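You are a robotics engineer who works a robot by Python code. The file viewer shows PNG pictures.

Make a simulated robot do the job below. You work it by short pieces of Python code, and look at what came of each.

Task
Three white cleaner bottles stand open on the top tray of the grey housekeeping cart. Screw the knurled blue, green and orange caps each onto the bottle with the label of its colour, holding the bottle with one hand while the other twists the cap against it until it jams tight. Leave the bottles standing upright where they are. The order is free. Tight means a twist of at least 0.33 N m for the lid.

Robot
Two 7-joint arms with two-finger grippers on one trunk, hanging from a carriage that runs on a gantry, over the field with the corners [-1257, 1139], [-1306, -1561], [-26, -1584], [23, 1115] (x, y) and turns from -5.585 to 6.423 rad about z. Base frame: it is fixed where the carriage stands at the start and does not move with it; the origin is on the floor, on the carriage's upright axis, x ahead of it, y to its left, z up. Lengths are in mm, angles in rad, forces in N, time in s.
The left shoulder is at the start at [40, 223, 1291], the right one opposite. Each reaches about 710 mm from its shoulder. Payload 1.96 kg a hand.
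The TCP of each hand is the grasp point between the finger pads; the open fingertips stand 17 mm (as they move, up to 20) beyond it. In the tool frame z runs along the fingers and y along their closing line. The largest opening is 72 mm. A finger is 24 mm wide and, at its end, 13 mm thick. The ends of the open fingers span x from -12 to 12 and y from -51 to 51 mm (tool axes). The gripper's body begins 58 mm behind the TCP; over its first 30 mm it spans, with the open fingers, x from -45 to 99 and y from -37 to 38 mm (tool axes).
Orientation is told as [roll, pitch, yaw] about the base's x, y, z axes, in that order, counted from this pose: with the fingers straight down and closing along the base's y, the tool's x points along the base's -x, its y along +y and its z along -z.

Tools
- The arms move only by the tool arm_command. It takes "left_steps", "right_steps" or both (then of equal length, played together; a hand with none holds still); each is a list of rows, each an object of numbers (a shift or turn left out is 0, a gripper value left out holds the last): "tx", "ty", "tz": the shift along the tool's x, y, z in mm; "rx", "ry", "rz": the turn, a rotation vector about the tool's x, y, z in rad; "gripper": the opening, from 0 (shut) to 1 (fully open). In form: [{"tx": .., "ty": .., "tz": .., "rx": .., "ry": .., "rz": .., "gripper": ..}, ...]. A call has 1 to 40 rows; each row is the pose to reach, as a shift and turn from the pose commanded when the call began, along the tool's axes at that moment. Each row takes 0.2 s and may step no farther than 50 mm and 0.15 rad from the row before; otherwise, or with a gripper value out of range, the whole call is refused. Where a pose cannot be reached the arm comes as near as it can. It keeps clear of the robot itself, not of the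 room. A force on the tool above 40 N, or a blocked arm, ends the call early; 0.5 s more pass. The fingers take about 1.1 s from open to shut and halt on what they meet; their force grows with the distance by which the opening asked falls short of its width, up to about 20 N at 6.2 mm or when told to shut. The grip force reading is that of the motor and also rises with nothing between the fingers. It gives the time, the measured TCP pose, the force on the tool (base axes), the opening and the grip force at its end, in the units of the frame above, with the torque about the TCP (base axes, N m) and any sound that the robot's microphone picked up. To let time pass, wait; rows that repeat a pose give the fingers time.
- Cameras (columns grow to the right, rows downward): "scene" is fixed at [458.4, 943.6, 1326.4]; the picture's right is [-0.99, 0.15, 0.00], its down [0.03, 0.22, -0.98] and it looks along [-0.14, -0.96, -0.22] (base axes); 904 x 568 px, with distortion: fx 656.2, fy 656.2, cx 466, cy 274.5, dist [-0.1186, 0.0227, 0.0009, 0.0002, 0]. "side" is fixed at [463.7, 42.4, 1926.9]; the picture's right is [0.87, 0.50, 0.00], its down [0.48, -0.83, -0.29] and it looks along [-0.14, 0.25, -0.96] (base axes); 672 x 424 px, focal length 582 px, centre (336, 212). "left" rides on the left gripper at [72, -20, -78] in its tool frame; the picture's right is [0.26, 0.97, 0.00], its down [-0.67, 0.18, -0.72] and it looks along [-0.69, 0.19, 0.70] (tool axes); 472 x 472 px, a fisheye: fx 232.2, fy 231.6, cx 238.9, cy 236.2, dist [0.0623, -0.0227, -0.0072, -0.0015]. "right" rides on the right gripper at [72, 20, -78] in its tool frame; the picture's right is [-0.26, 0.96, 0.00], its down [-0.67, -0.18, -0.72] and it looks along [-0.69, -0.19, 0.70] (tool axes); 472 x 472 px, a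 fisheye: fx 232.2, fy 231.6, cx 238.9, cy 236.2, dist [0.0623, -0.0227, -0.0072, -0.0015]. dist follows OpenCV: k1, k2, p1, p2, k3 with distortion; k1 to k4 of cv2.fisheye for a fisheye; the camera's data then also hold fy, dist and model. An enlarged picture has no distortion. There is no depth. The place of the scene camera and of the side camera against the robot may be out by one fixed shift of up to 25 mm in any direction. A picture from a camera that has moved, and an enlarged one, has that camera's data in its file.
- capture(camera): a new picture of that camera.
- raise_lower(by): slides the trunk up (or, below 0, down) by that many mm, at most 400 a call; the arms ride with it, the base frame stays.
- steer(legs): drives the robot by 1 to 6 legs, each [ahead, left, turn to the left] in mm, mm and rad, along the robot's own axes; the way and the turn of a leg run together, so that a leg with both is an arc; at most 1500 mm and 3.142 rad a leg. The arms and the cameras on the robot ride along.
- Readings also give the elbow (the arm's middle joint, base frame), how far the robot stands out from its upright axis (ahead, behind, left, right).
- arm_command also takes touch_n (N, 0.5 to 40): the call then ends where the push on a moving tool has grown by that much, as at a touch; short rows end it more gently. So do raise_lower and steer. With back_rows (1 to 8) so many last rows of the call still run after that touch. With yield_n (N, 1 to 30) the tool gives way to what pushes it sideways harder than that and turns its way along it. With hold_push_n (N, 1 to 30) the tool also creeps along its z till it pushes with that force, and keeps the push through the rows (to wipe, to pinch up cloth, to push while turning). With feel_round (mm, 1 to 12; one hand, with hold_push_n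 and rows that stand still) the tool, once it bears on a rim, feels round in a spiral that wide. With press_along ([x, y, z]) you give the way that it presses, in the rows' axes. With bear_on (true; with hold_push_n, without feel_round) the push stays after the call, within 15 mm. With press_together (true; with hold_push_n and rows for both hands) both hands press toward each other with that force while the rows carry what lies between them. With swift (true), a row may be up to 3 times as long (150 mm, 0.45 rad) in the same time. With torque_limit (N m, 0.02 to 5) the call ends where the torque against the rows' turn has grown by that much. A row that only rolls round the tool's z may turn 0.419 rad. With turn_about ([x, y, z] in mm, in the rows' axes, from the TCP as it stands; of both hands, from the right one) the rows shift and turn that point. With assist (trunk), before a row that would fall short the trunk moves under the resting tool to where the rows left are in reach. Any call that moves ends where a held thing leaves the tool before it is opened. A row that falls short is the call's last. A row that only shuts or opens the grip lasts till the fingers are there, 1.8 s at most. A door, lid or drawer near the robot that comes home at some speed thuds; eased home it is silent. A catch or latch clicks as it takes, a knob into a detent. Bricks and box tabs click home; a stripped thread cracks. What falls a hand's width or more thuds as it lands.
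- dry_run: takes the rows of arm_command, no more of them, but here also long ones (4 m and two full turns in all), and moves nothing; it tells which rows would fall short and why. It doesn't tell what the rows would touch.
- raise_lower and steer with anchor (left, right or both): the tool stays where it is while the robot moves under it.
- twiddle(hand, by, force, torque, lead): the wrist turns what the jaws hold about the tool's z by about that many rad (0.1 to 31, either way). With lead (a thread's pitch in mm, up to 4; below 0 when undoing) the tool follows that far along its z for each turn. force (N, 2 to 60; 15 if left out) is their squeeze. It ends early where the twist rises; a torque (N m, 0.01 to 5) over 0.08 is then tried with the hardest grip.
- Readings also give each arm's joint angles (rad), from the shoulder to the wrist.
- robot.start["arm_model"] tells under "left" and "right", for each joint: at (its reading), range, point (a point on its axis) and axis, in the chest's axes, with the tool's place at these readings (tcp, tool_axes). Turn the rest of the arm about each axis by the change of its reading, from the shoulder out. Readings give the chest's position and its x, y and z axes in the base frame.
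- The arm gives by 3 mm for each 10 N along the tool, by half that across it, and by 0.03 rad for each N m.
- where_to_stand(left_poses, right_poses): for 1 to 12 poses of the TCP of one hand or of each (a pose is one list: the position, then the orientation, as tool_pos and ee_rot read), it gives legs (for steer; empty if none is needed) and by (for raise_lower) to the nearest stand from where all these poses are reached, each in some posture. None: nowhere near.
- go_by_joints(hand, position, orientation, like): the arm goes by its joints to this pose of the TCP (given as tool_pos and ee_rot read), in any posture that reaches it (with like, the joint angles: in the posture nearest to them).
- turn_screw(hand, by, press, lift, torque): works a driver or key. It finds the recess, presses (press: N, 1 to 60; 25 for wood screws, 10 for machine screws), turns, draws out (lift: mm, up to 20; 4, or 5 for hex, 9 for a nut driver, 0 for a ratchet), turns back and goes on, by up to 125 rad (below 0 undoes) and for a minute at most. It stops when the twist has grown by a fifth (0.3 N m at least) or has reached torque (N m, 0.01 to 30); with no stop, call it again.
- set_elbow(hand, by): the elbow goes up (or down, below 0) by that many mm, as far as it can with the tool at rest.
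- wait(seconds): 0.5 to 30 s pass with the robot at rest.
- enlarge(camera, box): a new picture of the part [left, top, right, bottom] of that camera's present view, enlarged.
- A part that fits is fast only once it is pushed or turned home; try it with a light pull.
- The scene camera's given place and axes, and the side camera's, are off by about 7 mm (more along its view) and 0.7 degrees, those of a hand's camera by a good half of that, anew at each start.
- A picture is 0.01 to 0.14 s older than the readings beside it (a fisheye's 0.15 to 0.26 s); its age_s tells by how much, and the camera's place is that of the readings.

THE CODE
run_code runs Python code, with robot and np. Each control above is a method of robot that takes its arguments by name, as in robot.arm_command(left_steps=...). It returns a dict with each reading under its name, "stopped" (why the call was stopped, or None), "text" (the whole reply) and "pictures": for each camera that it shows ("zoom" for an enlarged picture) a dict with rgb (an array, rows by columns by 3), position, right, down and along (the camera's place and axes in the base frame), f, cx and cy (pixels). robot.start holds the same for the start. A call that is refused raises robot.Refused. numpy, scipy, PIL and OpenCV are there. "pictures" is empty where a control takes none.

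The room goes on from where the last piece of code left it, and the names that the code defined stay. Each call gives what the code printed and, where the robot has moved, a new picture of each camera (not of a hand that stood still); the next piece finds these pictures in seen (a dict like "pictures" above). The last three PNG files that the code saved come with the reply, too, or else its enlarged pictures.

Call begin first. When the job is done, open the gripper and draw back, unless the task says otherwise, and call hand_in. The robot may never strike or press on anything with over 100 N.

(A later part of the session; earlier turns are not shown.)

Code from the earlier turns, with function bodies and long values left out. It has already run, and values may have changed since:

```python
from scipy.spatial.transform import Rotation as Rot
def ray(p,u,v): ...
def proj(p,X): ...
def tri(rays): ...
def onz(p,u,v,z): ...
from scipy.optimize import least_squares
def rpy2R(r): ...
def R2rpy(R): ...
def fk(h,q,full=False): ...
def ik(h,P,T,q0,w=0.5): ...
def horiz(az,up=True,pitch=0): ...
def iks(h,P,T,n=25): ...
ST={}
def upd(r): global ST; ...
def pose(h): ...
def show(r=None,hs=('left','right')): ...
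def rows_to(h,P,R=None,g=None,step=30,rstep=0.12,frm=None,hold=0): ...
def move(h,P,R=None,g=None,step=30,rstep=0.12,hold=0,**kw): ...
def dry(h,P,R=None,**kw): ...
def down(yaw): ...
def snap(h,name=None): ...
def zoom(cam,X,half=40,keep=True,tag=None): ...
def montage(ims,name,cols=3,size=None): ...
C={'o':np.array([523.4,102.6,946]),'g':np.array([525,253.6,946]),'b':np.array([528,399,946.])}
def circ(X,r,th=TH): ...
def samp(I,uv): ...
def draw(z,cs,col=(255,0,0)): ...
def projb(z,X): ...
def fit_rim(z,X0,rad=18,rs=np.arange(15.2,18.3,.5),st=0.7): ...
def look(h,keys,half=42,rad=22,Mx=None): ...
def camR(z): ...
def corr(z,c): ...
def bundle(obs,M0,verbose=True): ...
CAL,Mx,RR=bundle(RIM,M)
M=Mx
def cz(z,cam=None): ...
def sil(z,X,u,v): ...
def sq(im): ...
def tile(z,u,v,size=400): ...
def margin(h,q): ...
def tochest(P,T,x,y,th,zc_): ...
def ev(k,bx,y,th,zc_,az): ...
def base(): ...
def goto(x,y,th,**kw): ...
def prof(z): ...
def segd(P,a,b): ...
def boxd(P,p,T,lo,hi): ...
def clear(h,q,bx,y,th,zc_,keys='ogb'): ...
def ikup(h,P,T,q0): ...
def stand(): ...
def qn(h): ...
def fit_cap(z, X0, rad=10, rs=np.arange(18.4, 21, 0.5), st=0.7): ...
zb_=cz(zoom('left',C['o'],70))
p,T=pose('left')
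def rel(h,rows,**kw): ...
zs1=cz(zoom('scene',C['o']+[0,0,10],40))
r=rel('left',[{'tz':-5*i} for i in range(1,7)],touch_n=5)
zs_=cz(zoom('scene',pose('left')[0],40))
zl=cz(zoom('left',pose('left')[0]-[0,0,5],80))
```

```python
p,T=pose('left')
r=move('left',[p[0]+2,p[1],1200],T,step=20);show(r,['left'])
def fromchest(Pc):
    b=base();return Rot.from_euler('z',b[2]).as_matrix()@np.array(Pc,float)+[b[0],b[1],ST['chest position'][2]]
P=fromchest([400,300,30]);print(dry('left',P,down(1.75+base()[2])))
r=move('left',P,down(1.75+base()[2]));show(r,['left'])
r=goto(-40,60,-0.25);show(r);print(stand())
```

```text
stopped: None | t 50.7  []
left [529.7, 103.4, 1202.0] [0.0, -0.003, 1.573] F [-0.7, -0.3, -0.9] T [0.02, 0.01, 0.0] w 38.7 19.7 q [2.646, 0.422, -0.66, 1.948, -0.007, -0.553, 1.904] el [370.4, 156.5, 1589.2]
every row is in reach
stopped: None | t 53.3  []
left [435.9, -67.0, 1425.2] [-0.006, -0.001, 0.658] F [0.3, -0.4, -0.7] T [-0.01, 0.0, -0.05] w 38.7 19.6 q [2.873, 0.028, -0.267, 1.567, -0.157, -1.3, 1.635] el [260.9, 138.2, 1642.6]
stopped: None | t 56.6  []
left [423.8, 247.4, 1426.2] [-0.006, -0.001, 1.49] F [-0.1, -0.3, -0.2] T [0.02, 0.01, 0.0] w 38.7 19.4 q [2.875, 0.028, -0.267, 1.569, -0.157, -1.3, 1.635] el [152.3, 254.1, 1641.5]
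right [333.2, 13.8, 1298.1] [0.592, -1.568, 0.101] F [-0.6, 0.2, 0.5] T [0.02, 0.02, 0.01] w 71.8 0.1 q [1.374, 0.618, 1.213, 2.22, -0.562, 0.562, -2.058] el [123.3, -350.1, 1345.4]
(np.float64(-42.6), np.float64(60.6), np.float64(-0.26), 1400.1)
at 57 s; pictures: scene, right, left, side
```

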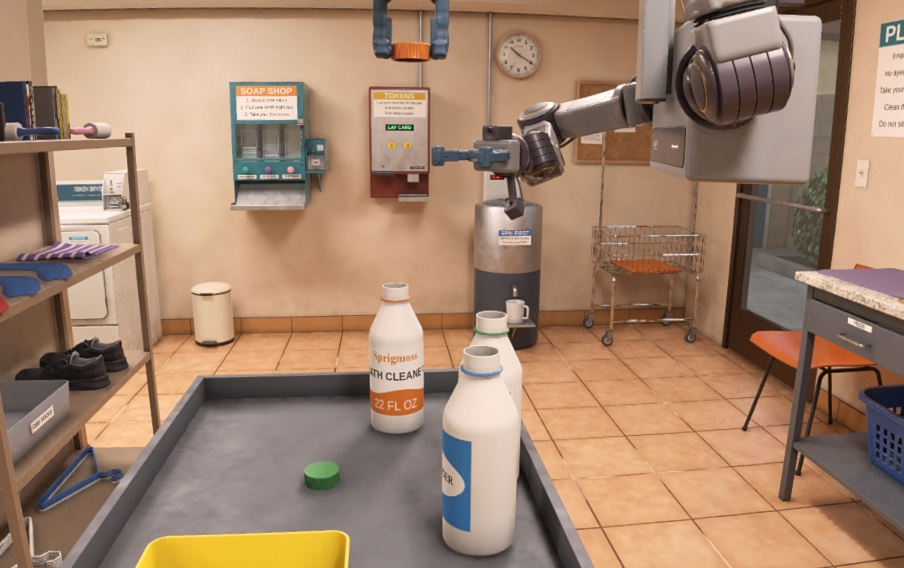

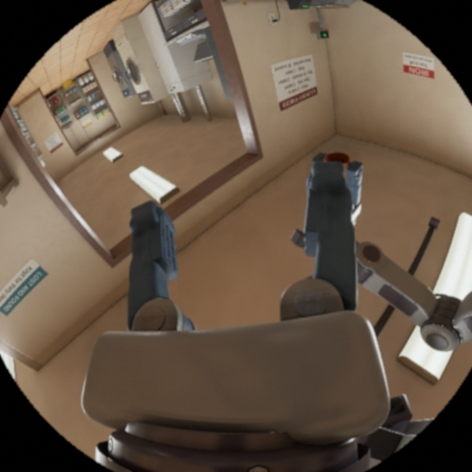

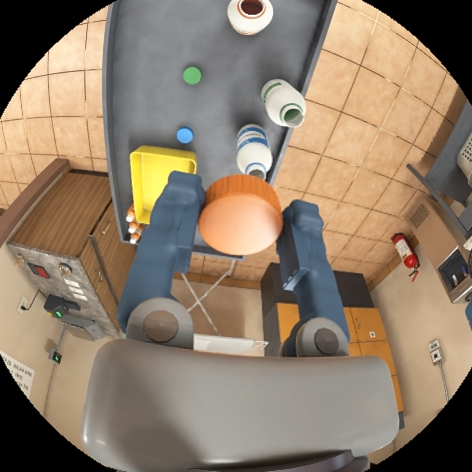

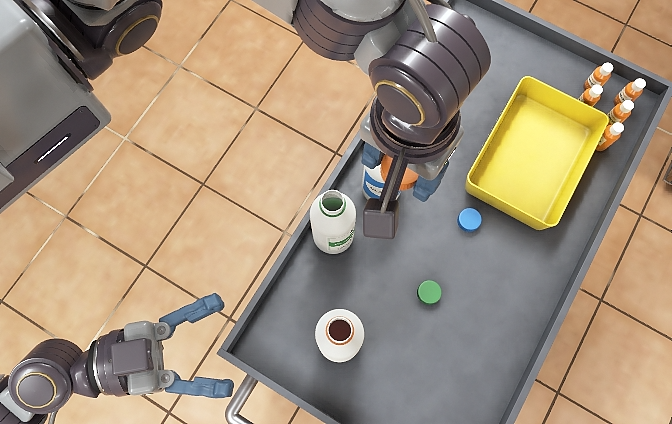

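```python
r=upd(robot.raise_lower(by=-185));r=goto(-15,60,-0.25);show(r);print(stand())
AZ={'o':0.7,'g':0.6,'b':0.3}
ZH=1096
k='o';H=horiz(AZ[k],False);P=np.r_[M[k][:2],ZH]
r=move('right',P-70*H[:,2],H,step=15);show(r,['right']);print(pose('right')[1]);print(clear('right',qn('right'),*stand())[0])
print(dry('right',P,H))
def toolmarks(h):
    p,T=pose(h);return [(p,1),(p+17*T[:,2],1)]
z1=cz(zoom('side',P-35*H[:,2],60));z2=cz(zoom('scene',P-35*H[:,2],60))
montage([draw(z1,toolmarks('right')+[(M[k],RR)]),draw(z2,toolmarks('right')+[(M[k],RR)])],'m.png',2,500)
```

```text
stopped: None | t 60.6  []
left [451.2, 247.1, 1242.1] [-0.006, -0.001, 1.49] F [-0.6, 0.3, -0.4] T [-0.02, 0.0, 0.01] w 38.7 19.6 q [2.873, 0.026, -0.272, 1.571, -0.169, -1.297, 1.644] el [178.7, 254.6, 1461.5]
right [360.1, 14.1, 1112.7] [0.598, -1.567, 0.096] F [0.2, 0.4, 0.4] T [0.02, -0.02, 0.04] w 71.8 0.1 q [1.372, 0.616, 1.213, 2.218, -0.564, 0.56, -2.059] el [150.6, -348.5, 1161.0]
(np.float64(-10.7), np.float64(61.3), np.float64(-0.259), 1215.8)
stopped: None | t 62.0  []
right [382.3, 64.8, 1097.3] [1.748, -1.569, -1.045] F [0.2, 0.0, 0.7] T [-0.04, 0.03, -0.01] w 71.8 0.1 q [1.325, 0.391, 1.225, 2.023, -0.588, 0.593, -2.051] el [183.3, -301.7, 1141.3]
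[[-0.001 -0.647  0.763]
 [ 0.002  0.763  0.647]
 [-1.     0.002  0.   ]]
{'o': ('cam', 91), 'g': ('cam', 170), 'b': ('cam', 294)}
every row is in reach
at 62 s; pictures: scene, right, left, side, m.png
```

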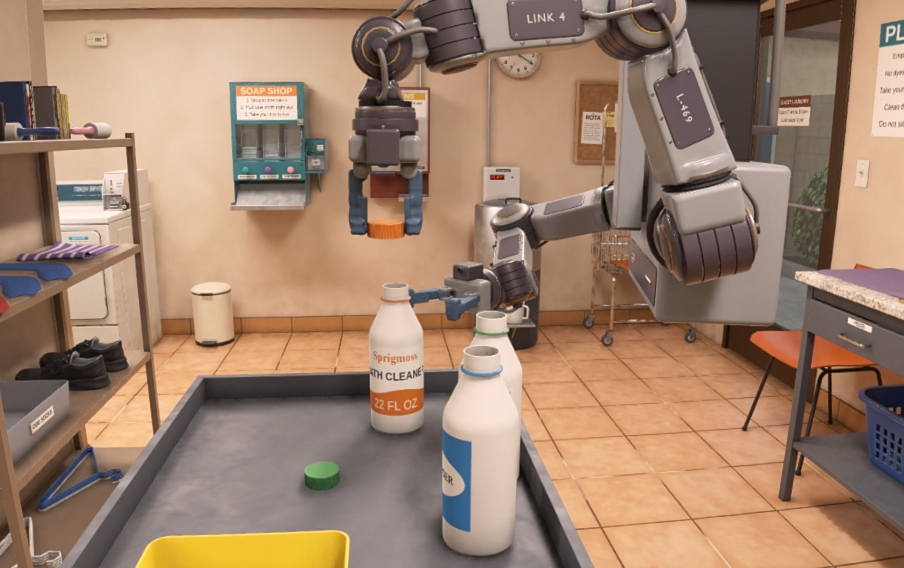

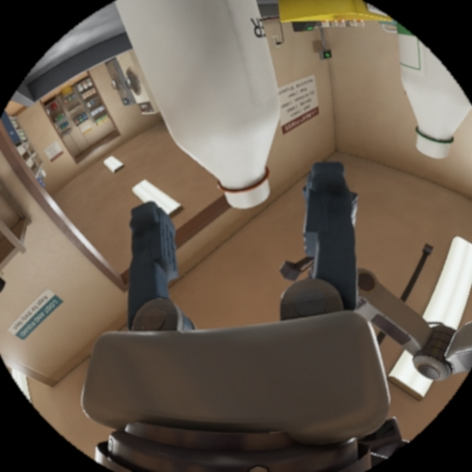

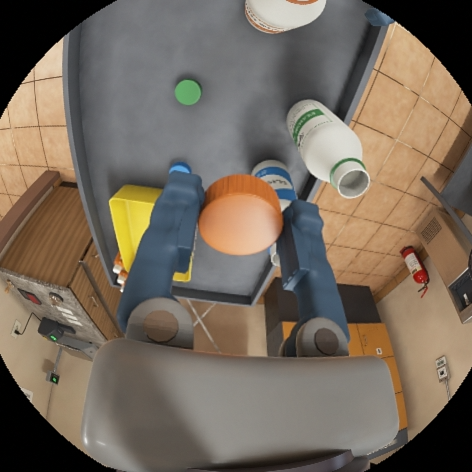

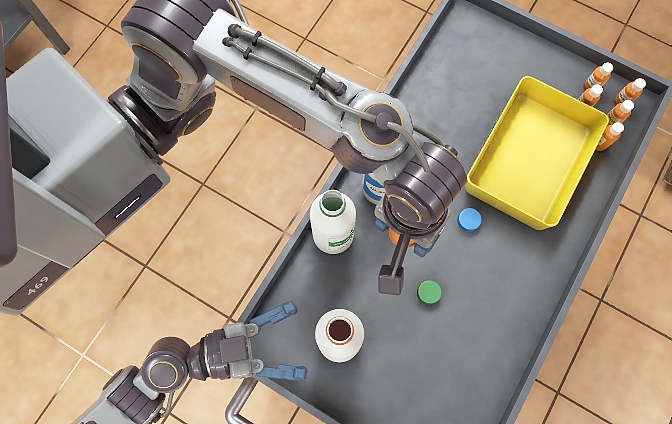

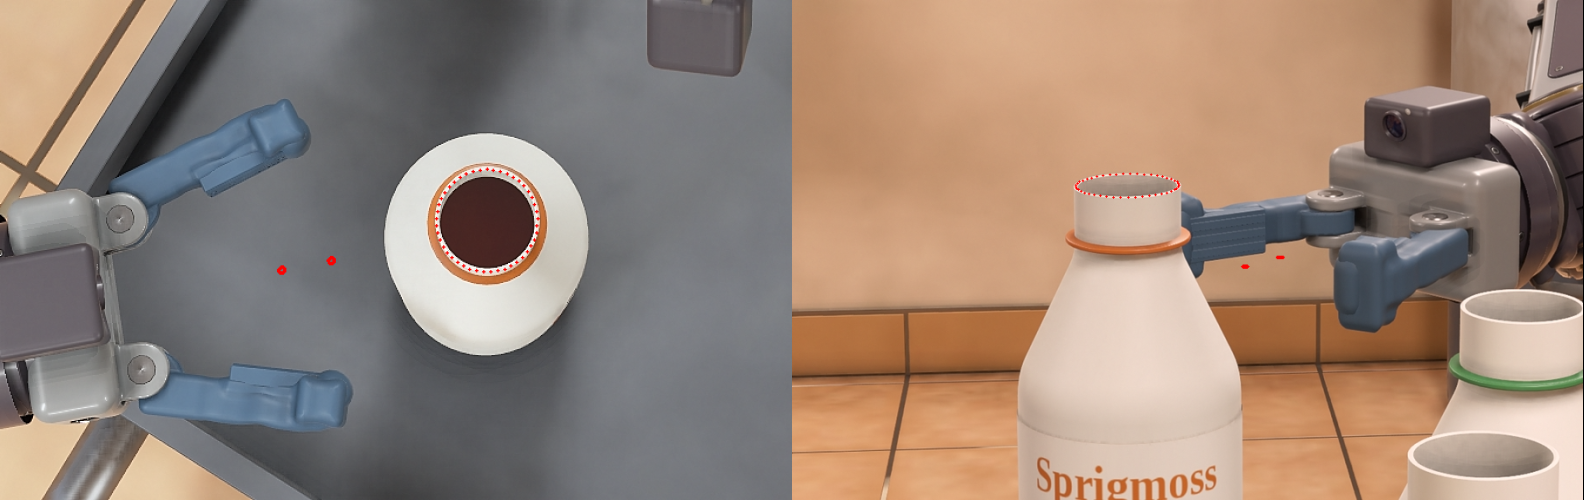

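```python
r=move('right',P+1*H[:,2],H,step=5,touch_n=2.0);show(r,['right']);print(pose('right')[1]);print(clear('right',qn('right'),*stand())[0])
z1=cz(zoom('side',P,45));z2=cz(zoom('scene',P,50));z3_=cz(zoom('right',P,120))
print(fit_rim(z1,M[k],rad=5))
montage([sq(draw(z1,toolmarks('right')+[(M[k],RR)])),sq(draw(z2,toolmarks('right')+[(M[k],RR)])),z3_],'m.png',3,520)
```

```text
stopped: None | t 65.5  []
right [436.7, 110.5, 1094.7] [1.964, -1.569, -1.262] F [-0.7, -0.1, 0.7] T [-0.01, 0.01, -0.01] w 71.8 0.1 q [1.333, 0.171, 1.302, 1.695, -0.445, 0.534, -1.885] el [209.3, -245.5, 1148.0]
[[-0.001 -0.646  0.764]
 [ 0.002  0.764  0.646]
 [-1.     0.002  0.001]]
{'o': ('cam', 19), 'g': ('cam', 125), 'b': ('cam', 242)}
(array([ 435.705,  110.357, 1134.301]), np.float64(16.38), np.float64(1.47))
at 66 s; pictures: scene, right, side, m.png
```

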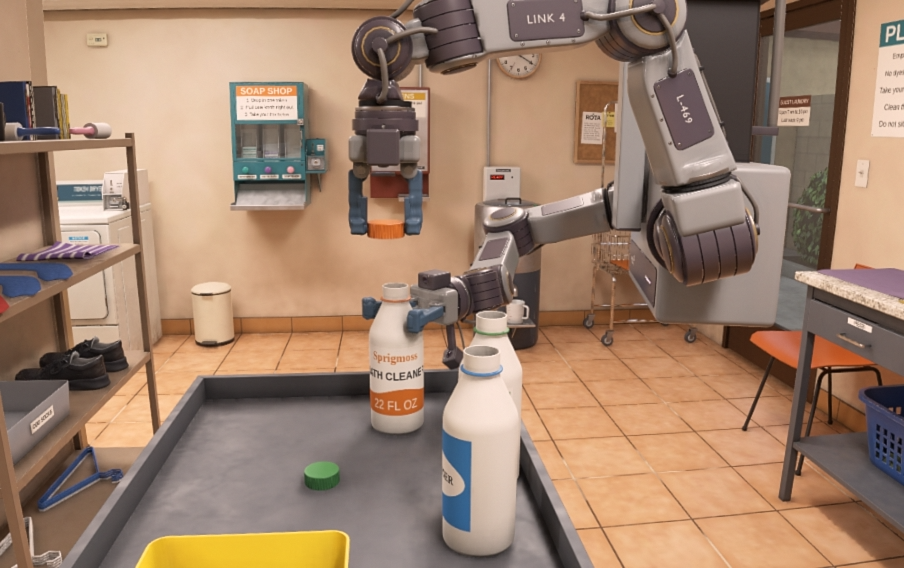

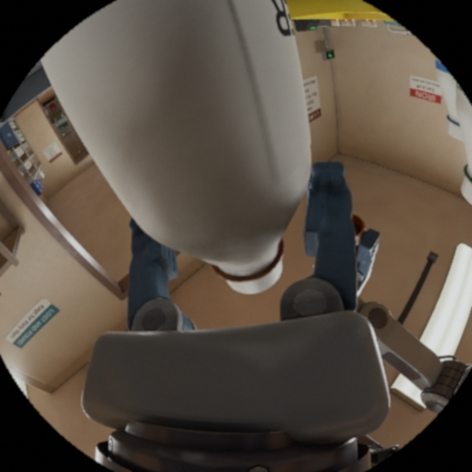

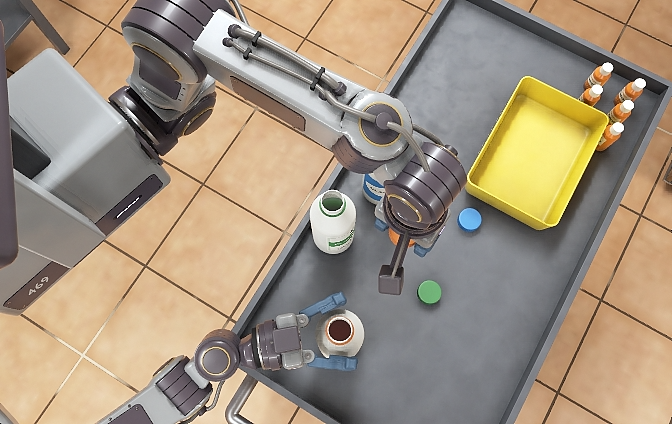

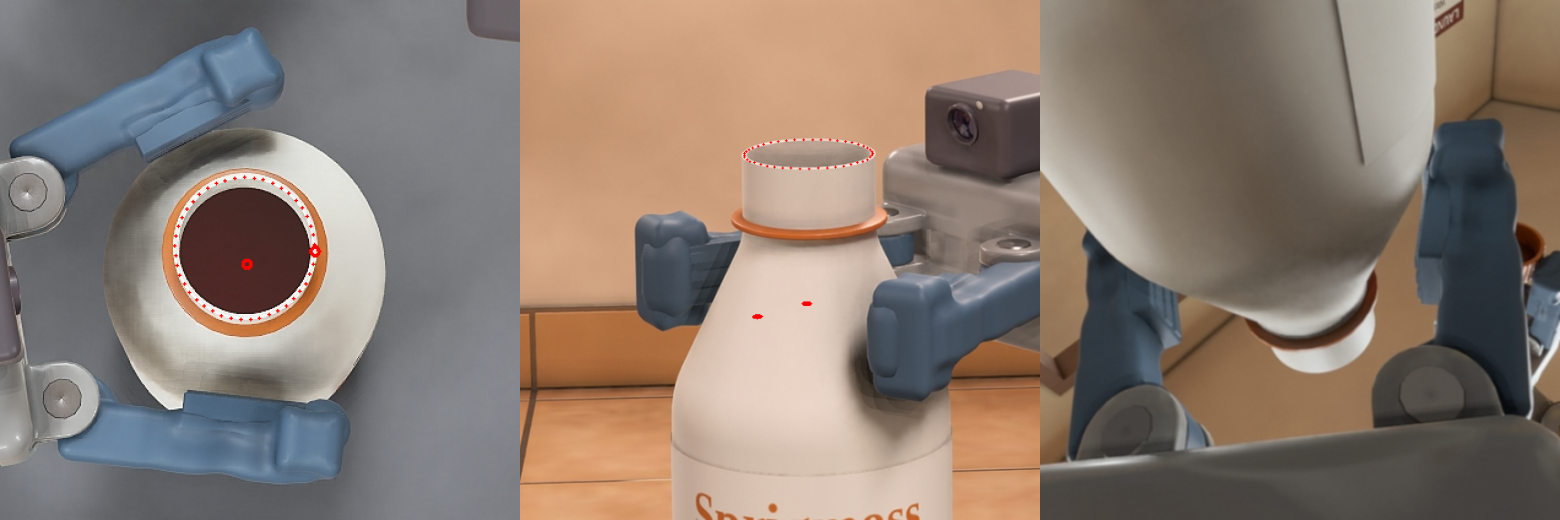

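```python
r=rel('right',[{'gripper':g} for g in (0.95,0.9,0.86,0.82,0.78,0.74,0.7,0.6,0.5,0.5,0.5)]);show(r,['right'])
z1=cz(zoom('side',P,45));z2=cz(zoom('scene',P-[0,0,60],95))
print(fit_rim(z1,M[k],rad=8))
montage([sq(draw(z1,toolmarks('right')+[(M[k],RR)])),sq(draw(z2,[(M[k],RR),(np.r_[M[k][:2],938],36)]))],'m.png',3,560)
```

```text
stopped: None | t 68.1  []
right [436.6, 110.5, 1094.4] [0.74, -1.569, -0.042] F [-0.6, -0.3, 0.4] T [-0.03, 0.02, 0.0] w 56.1 19.0 q [1.333, 0.169, 1.302, 1.696, -0.445, 0.543, -1.885] el [211.4, -248.9, 1145.7]
(array([ 435.709,  110.339, 1134.301]), np.float64(16.38), np.float64(1.47))
at 68 s; pictures: scene, right, side, m.png
```

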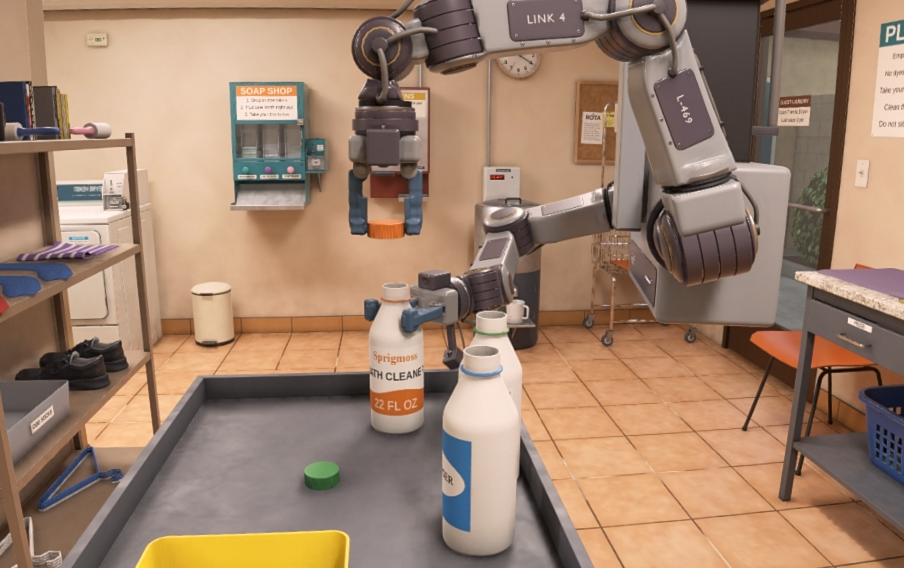

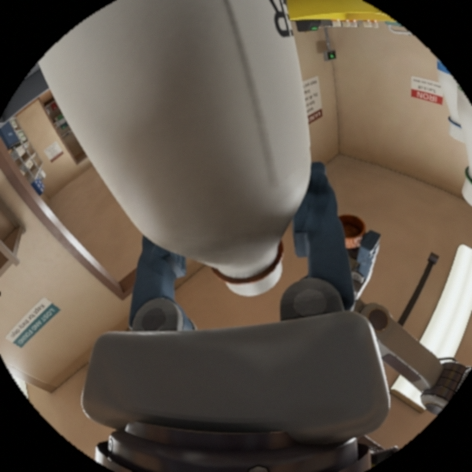

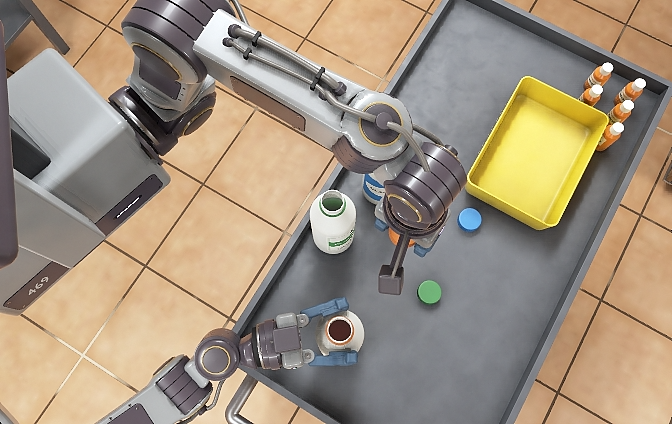

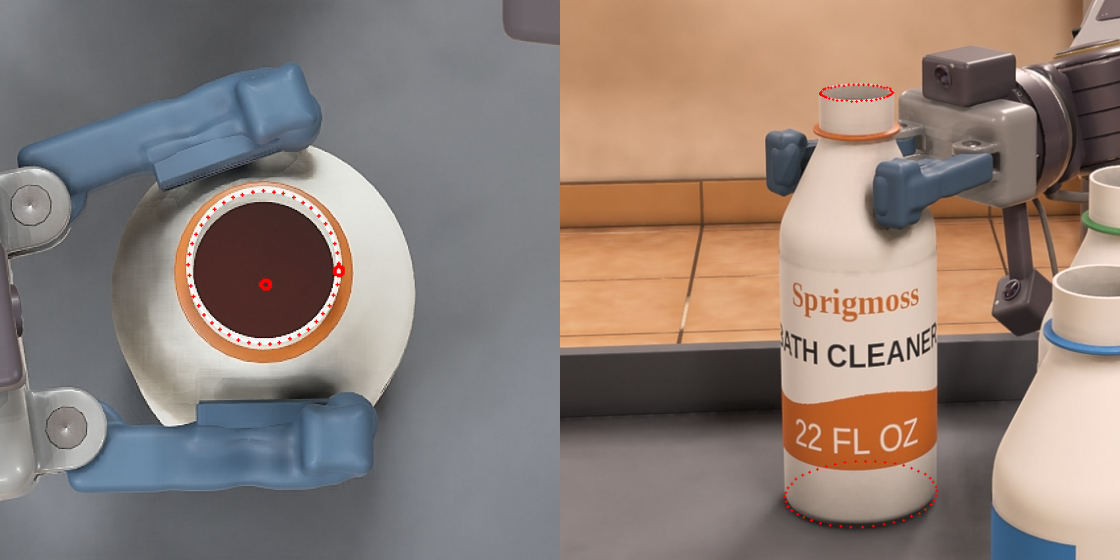

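```python
print(dry('left',[*M[k][:2],1200],down(1.57)))
r=move('left',[*M[k][:2],1200],down(1.57),step=20);show(r,['left'])
r=move('left',[*M[k][:2],1165],down(1.57),step=6,touch_n=3);show(r);print(r['text'].split('left joints allow')[-1][:60])
N=M[k]+[0,0,5]
z1=cz(zoom('scene',N,28));z2=cz(zoom('right',N,55));z3_=cz(zoom('left',N+[0,0,5],70))
montage([sq(z1),z2,z3_],'m.png',3,520)
```

```text
every row is in reach
stopped: None | t 70.3  []
left [434.9, 110.1, 1199.7] [-0.001, -0.002, 1.57] F [0.6, -0.4, 0.9] T [-0.03, -0.01, -0.02] w 38.7 19.7 q [2.784, -0.066, 0.126, 1.587, -0.045, -1.192, 2.011] el [193.7, 214.7, 1445.8]
stopped: None | t 72.1  []
left [437.7, 110.6, 1164.9] [0.0, 0.001, 1.567] F [-0.3, 0.5, -0.6] T [-0.01, -0.04, 0.02] w 38.7 19.9 q [2.731, -0.072, 0.122, 1.646, -0.037, -1.08, 2.0] el [201.7, 209.1, 1442.9]
right [436.6, 110.5, 1094.5] [1.319, -1.57, -0.624] F [0.4, -0.5, 0.3] T [0.03, 0.02, 0.0] w 56.2 18.9 q [1.333, 0.169, 1.3, 1.696, -0.447, 0.543, -1.885] el [211.4, -248.9, 1145.7]
 a turn about the tool's z of: [2.094, -1.745]
trunk travel
at 72 s; pictures: scene, right, left, side, m.png
```

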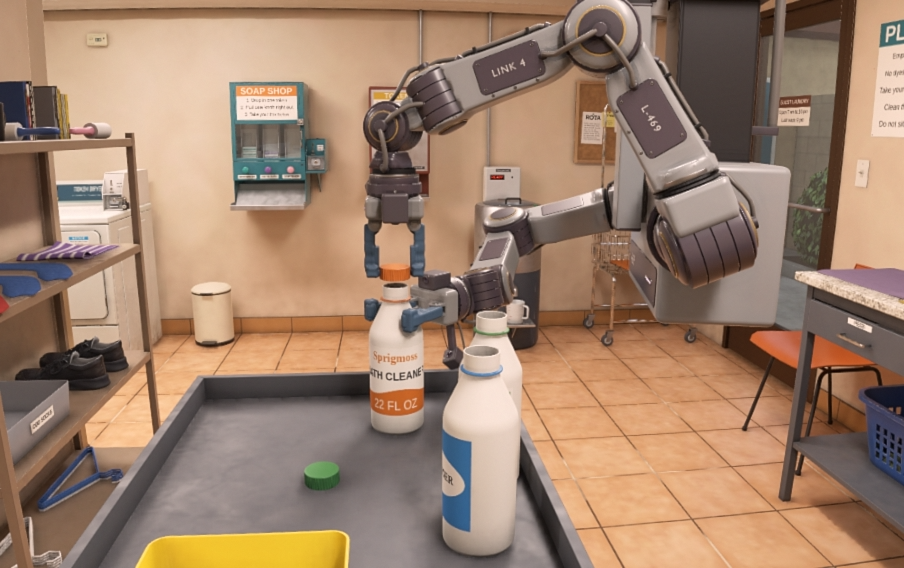

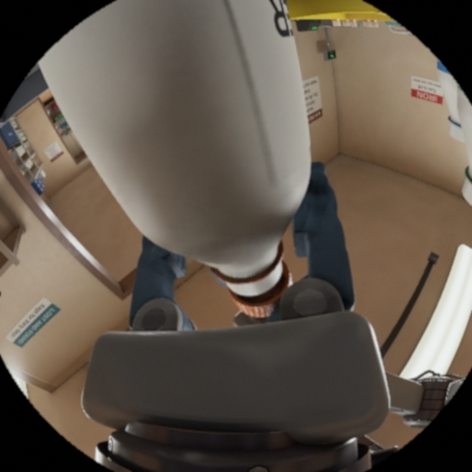

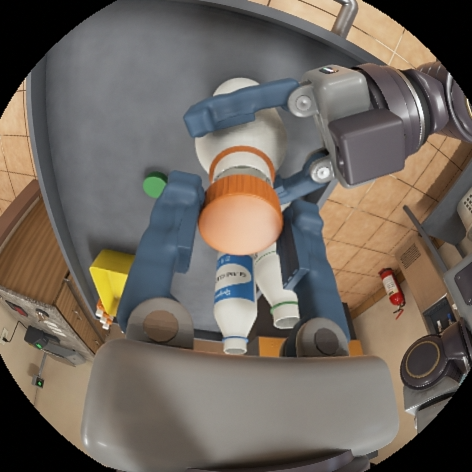

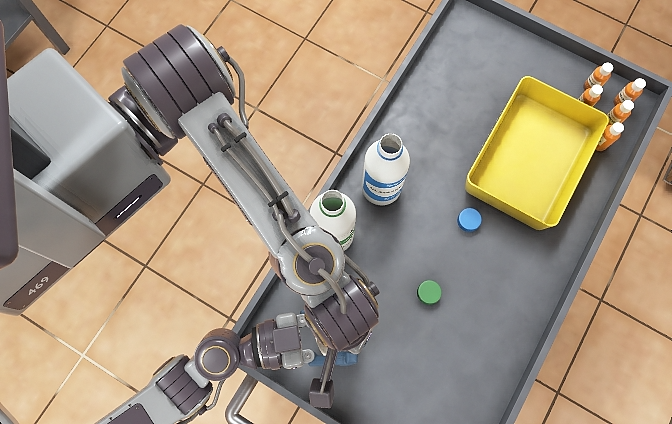

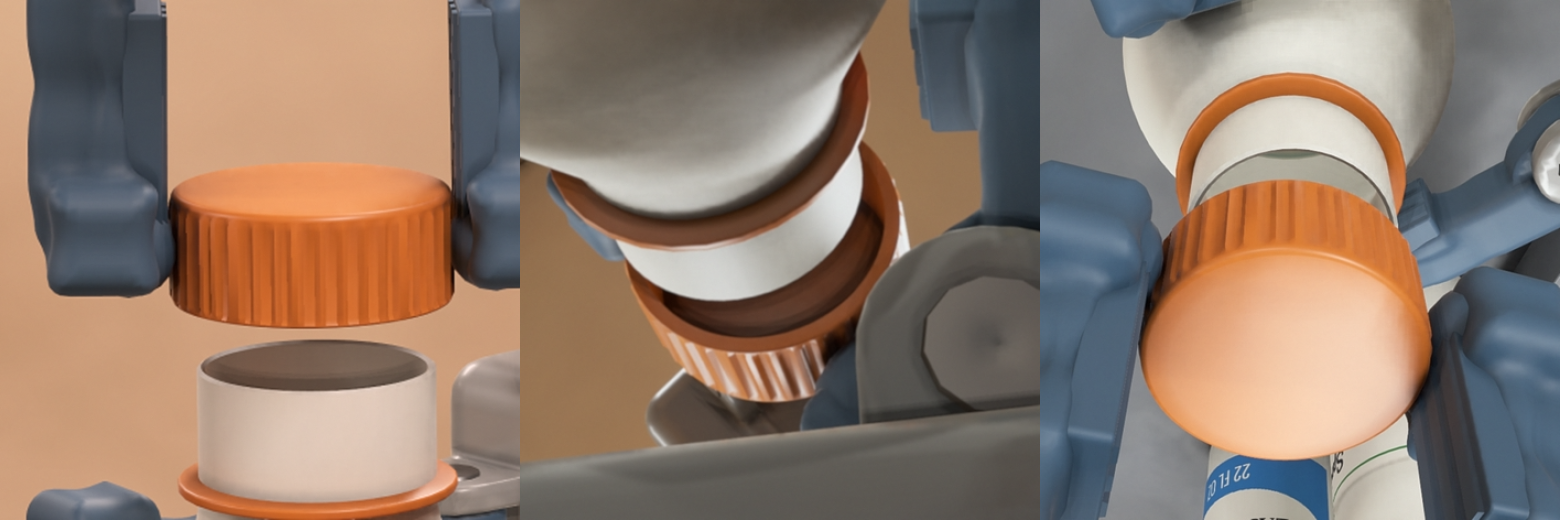

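```python
def cfit(z,pts,zz,r,X0):
    P=np.array([onz(z,u,v,zz) for u,v in pts])
    s=least_squares(lambda a:np.linalg.norm(P[:,:2]-a[:2],axis=1)-(r if r else a[2]),np.r_[X0[:2],18.]);return s.x,np.abs(s.fun).max()
def tl(z,pts,i,size=520): return [tile(z,u-i*size,v,size) for u,v in pts]
nk=[tl(z1,[(317,340),(317,391),(198,367),(437,364)],0),tl(z2,[(622,255),(660,285),(720,300),(780,287),(830,250),(858,205)],1),tl(z3_,[(1190,210),(1230,162),(1285,148),(1350,168),(1393,220)],2)]
cp=[tl(z1,[(312,328),(170,300),(454,298)],0),tl(z2,[(626,265),(650,325),(700,360),(750,367),(810,352),(860,305),(893,240),(897,200),(880,160)],1),tl(z3_,[(1165,240),(1215,195),(1285,180),(1350,192),(1405,235)],2)]
for z,a,b in zip((z1,z2,z3_),nk,cp):
    n,e=cfit(z,a,M[k][2],17.0,M[k])
    print(z['cam'],n[:2],round(e,2),[(zz,(cfit(z,b,zz,20.2,M[k])[0][:2]-n[:2]).round(1)) for zz in(1142,1143,1144,1145)])
print(robot.dry_run(left_steps=[{'rz':0.3*i} for i in range(1,17)])['text'])
```

```text
scene [435.454 109.518] 0.94 [(1142, array([  0.2, -10.2])), (1143, array([ 0.4, -5.8])), (1144, array([ 0.6, -1.4])), (1145, array([0.7, 3. ]))]
right [437.289 109.346] 0.46 [(1142, array([-2., -0.])), (1143, array([-1.5,  0.2])), (1144, array([-1.1,  0.4])), (1145, array([-0.7,  0.7]))]
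left [438.472 111.007] 0.42 [(1142, array([-0.5,  3.4])), (1143, array([-0.4,  2.9])), (1144, array([-0.2,  2.4])), (1145, array([-0.1,  1.8]))]
every row is in reach
at 72 s; pictures: scene, side
```

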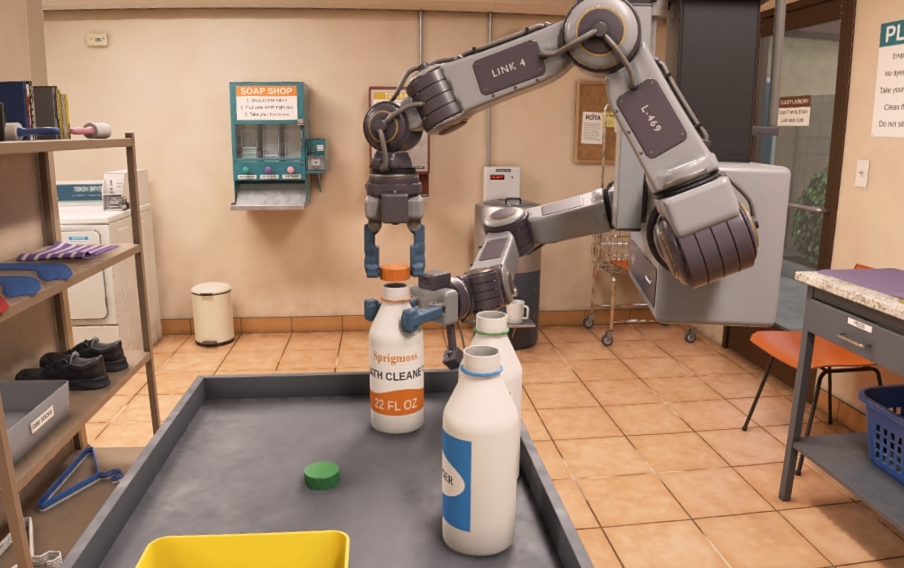

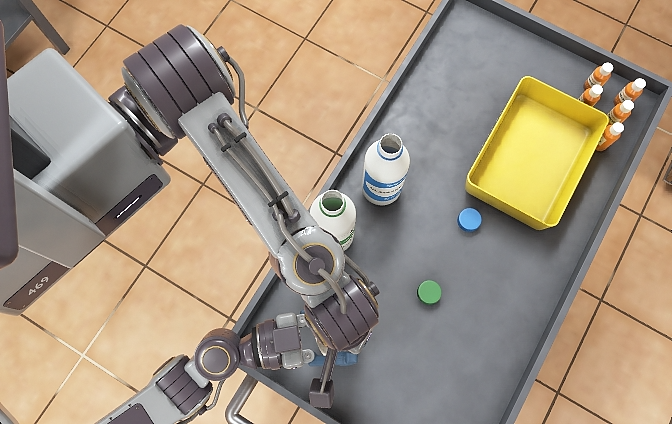

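```python
def wshift(h,d,n=2,**kw):
    T=pose(h)[1];t=T.T@np.array(d,float)
    return rel(h,[dict(tx=float(t[0]*i/n),ty=float(t[1]*i/n),tz=float(t[2]*i/n)) for i in range(1,n+1)],**kw)
r=wshift('left',[-0.2,-1.3,-7.5],4,touch_n=3);show(r,['left'])
def three(k):
    N=M[k]+[0,0,3]
    return cz(zoom('scene',N,22)),cz(zoom('right',N,45)),cz(zoom('left',N+[0,0,3],60))
z1,z2,z3_=three(k)
montage([sq(z1),z2,z3_],'m.png',3,520)
```

```text
stopped: None | t 73.6  []
left [436.7, 109.1, 1156.6] [0.0, 0.001, 1.567] F [0.4, 0.1, -0.4] T [0.04, 0.05, 0.02] w 38.7 19.6 q [2.723, -0.073, 0.124, 1.656, -0.035, -1.059, 2.0] el [203.1, 208.9, 1439.0]
at 74 s; pictures: scene, right, left, side, m.png
```

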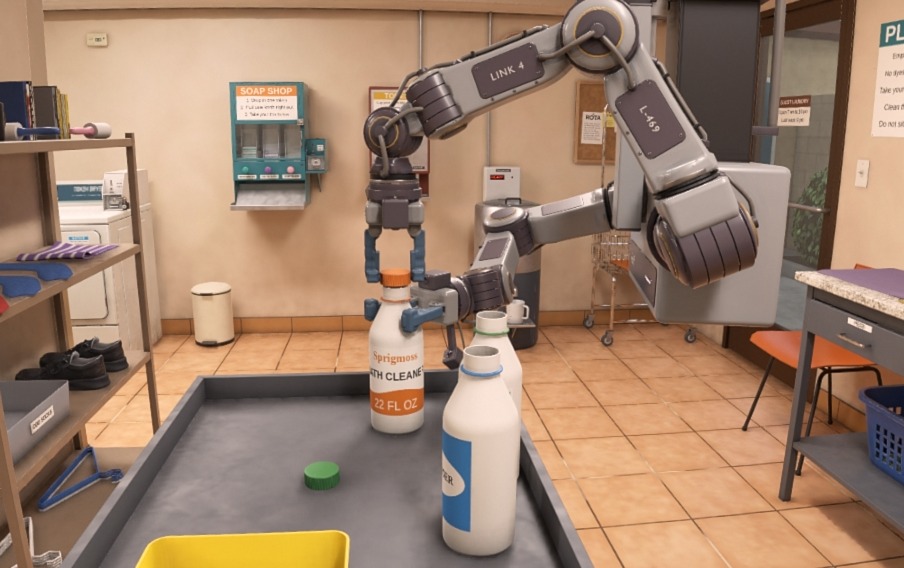

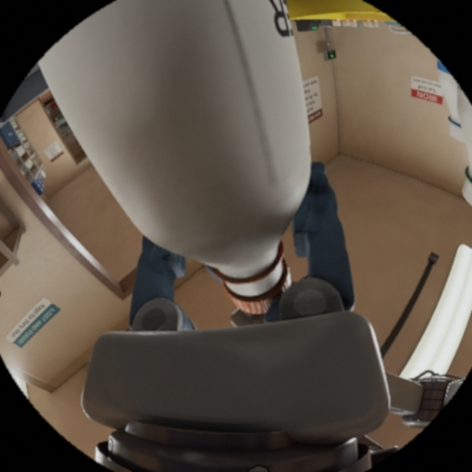

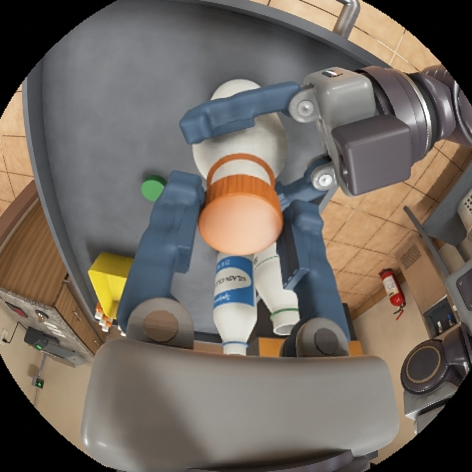

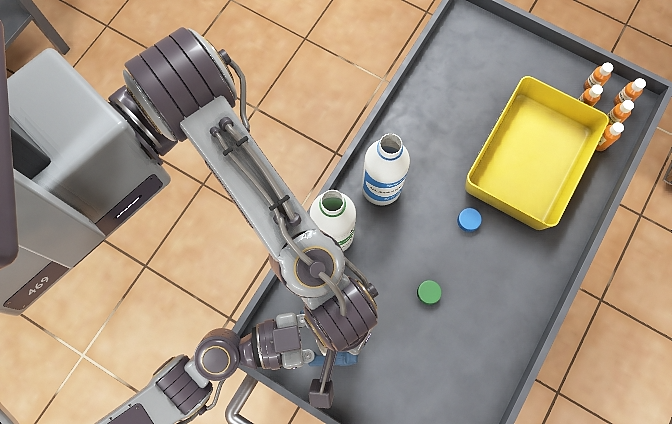

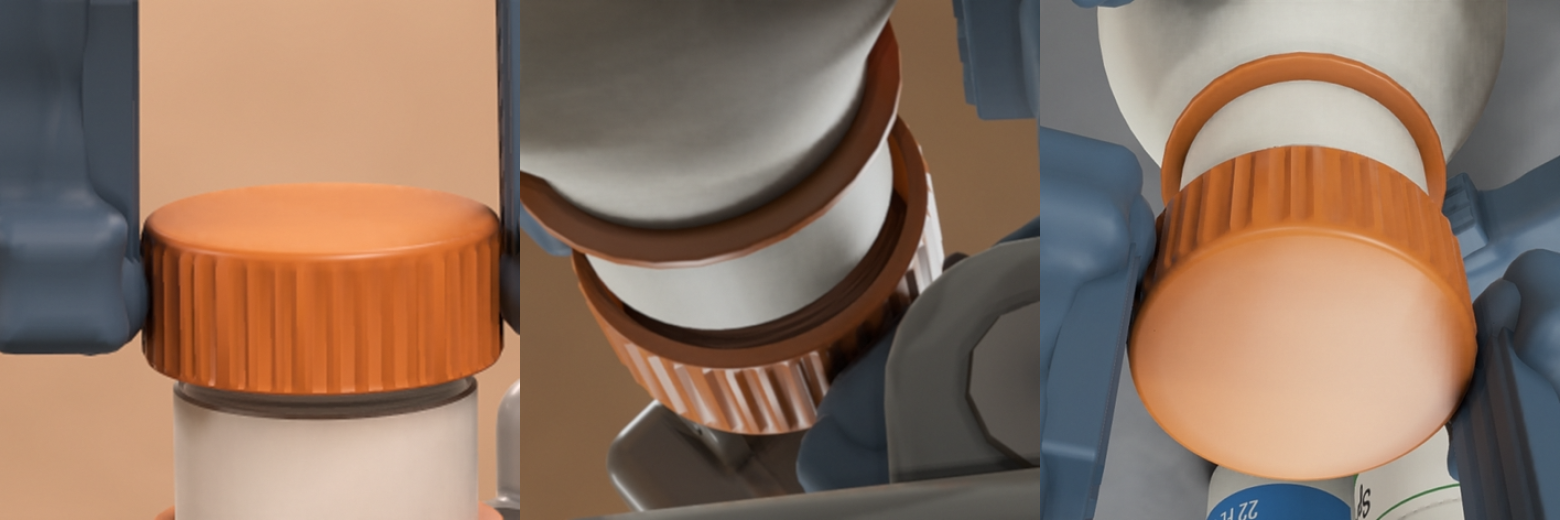

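```python
n,e=cfit(z2,tl(z2,[(630,310),(700,331),(770,320),(840,278),(885,210),(892,160)],1),M[k][2],17.0,M[k])
b=tl(z2,[(600,318),(650,357),(720,369),(790,355),(850,322),(905,260),(925,195),(915,145)],1)
print([(zz,(cfit(z2,b,zz,20.2,M[k])[0][:2]-n[:2]).round(1)) for zz in(1136,1137,1138)])
r=rel('left',[{'tz':0.8*i} for i in range(1,21)],touch_n=3);show(r)
z1,z2,z3_=three(k)
montage([sq(z1),z2,z3_],'m.png',3,520)
```

```text
[(1136, array([-0.1,  0.2])), (1137, array([0.3, 0.5])), (1138, array([0.7, 0.7]))]
stopped: stopped in row 17 (left hand): the force on the tool changed by as much as was asked; the commanded pose now lies on the row's line, as far along as the tool got | t 77.6  []
left [436.2, 109.8, 1144.8] [0.0, 0.001, 1.567] F [0.3, -0.1, -0.3] T [0.01, 0.0, 0.04] w 38.7 19.2 q [2.702, -0.077, 0.126, 1.677, -0.03, -1.019, 2.0] el [211.0, 209.1, 1434.1]
right [436.4, 110.6, 1094.7] [1.299, -1.571, -0.603] F [0.6, 0.0, -0.3] T [-0.01, 0.02, 0.01] w 56.2 18.4 q [1.333, 0.169, 1.302, 1.698, -0.447, 0.543, -1.885] el [211.4, -248.9, 1145.7]
at 78 s; pictures: scene, left, side, m.png
```

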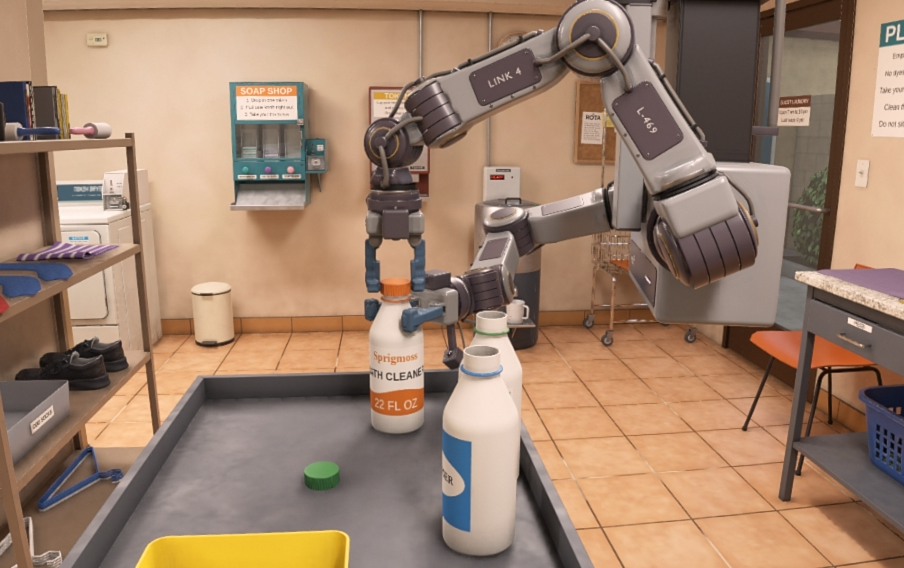

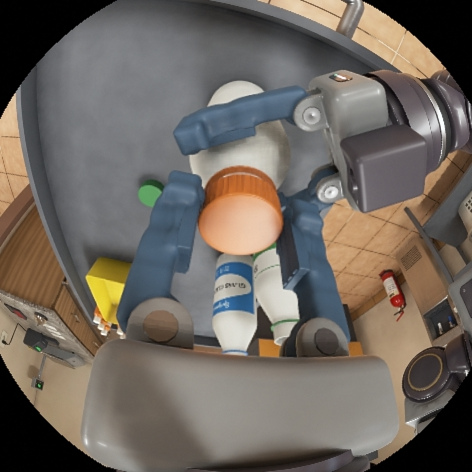

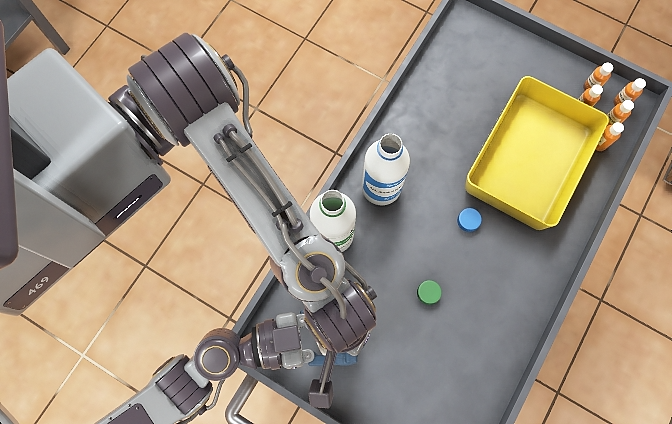

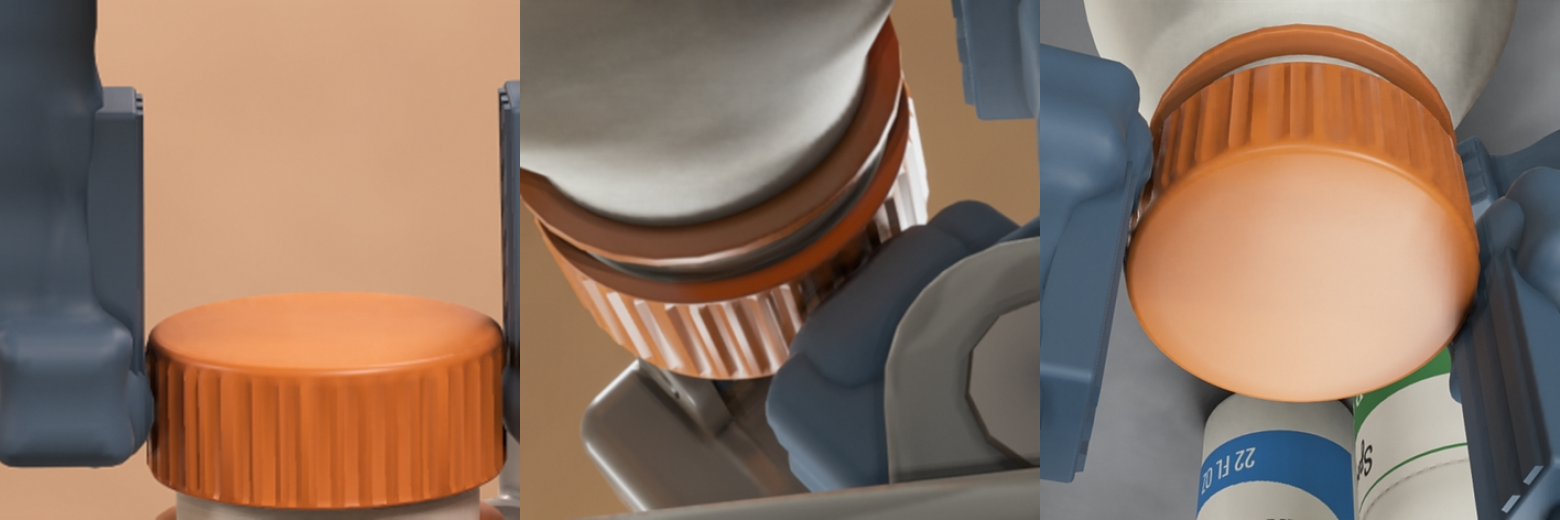

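```python
def turn(by,step=0.08,lim=0.2,push=4,about=(-1.3,0,0)):
    n=int(np.ceil(abs(by)/step))
    kw=dict(torque_limit=lim,turn_about=list(about))
    if push: kw['hold_push_n']=push
    r=rel('left',[{'rz':by*i/n} for i in range(1,n+1)],**kw);show(r);return r
r=turn(1.0);print(r['text'][:200])
def two(k):
    N=M[k]-[0,0,5]
    return cz(zoom('scene',N,25)),cz(zoom('right',N,45)),cz(zoom('scene',N-[0,0,90],95))
z1,z2,z3_=two(k)
montage([sq(z1),z2,sq(z3_)],'m.png',3,520)
```

```text
stopped: None | t 80.7  []
left [435.3, 109.7, 1144.2] [0.001, 0.003, 0.576] F [-1.3, 0.0, 2.0] T [0.0, -0.04, 0.04] w 38.7 19.6 q [2.704, -0.175, -0.023, 1.676, -0.318, -1.005, 1.159] el [204.8, 184.1, 1433.4]
right [436.8, 110.5, 1094.8] [1.516, -1.569, -0.82] F [1.4, -0.1, 1.1] T [0.07, 0.03, -0.05] w 56.2 18.1 q [1.333, 0.168, 1.302, 1.696, -0.447, 0.545, -1.885] el [211.4, -248.9, 1145.7]
time_s: 80.7
left_tool_pos: [435.3, 109.7, 1144.2]
left_ee_rot: [0.001, 0.003, 0.576]
left_ft_force: [-1.3, 0.0, 2.0]
left_torque: [0.0, -0.04, 0.04]
left_gripper_width: 38.7
left_grip_force: 19.6
lef
at 81 s; pictures: scene, right, left, side, m.png
```

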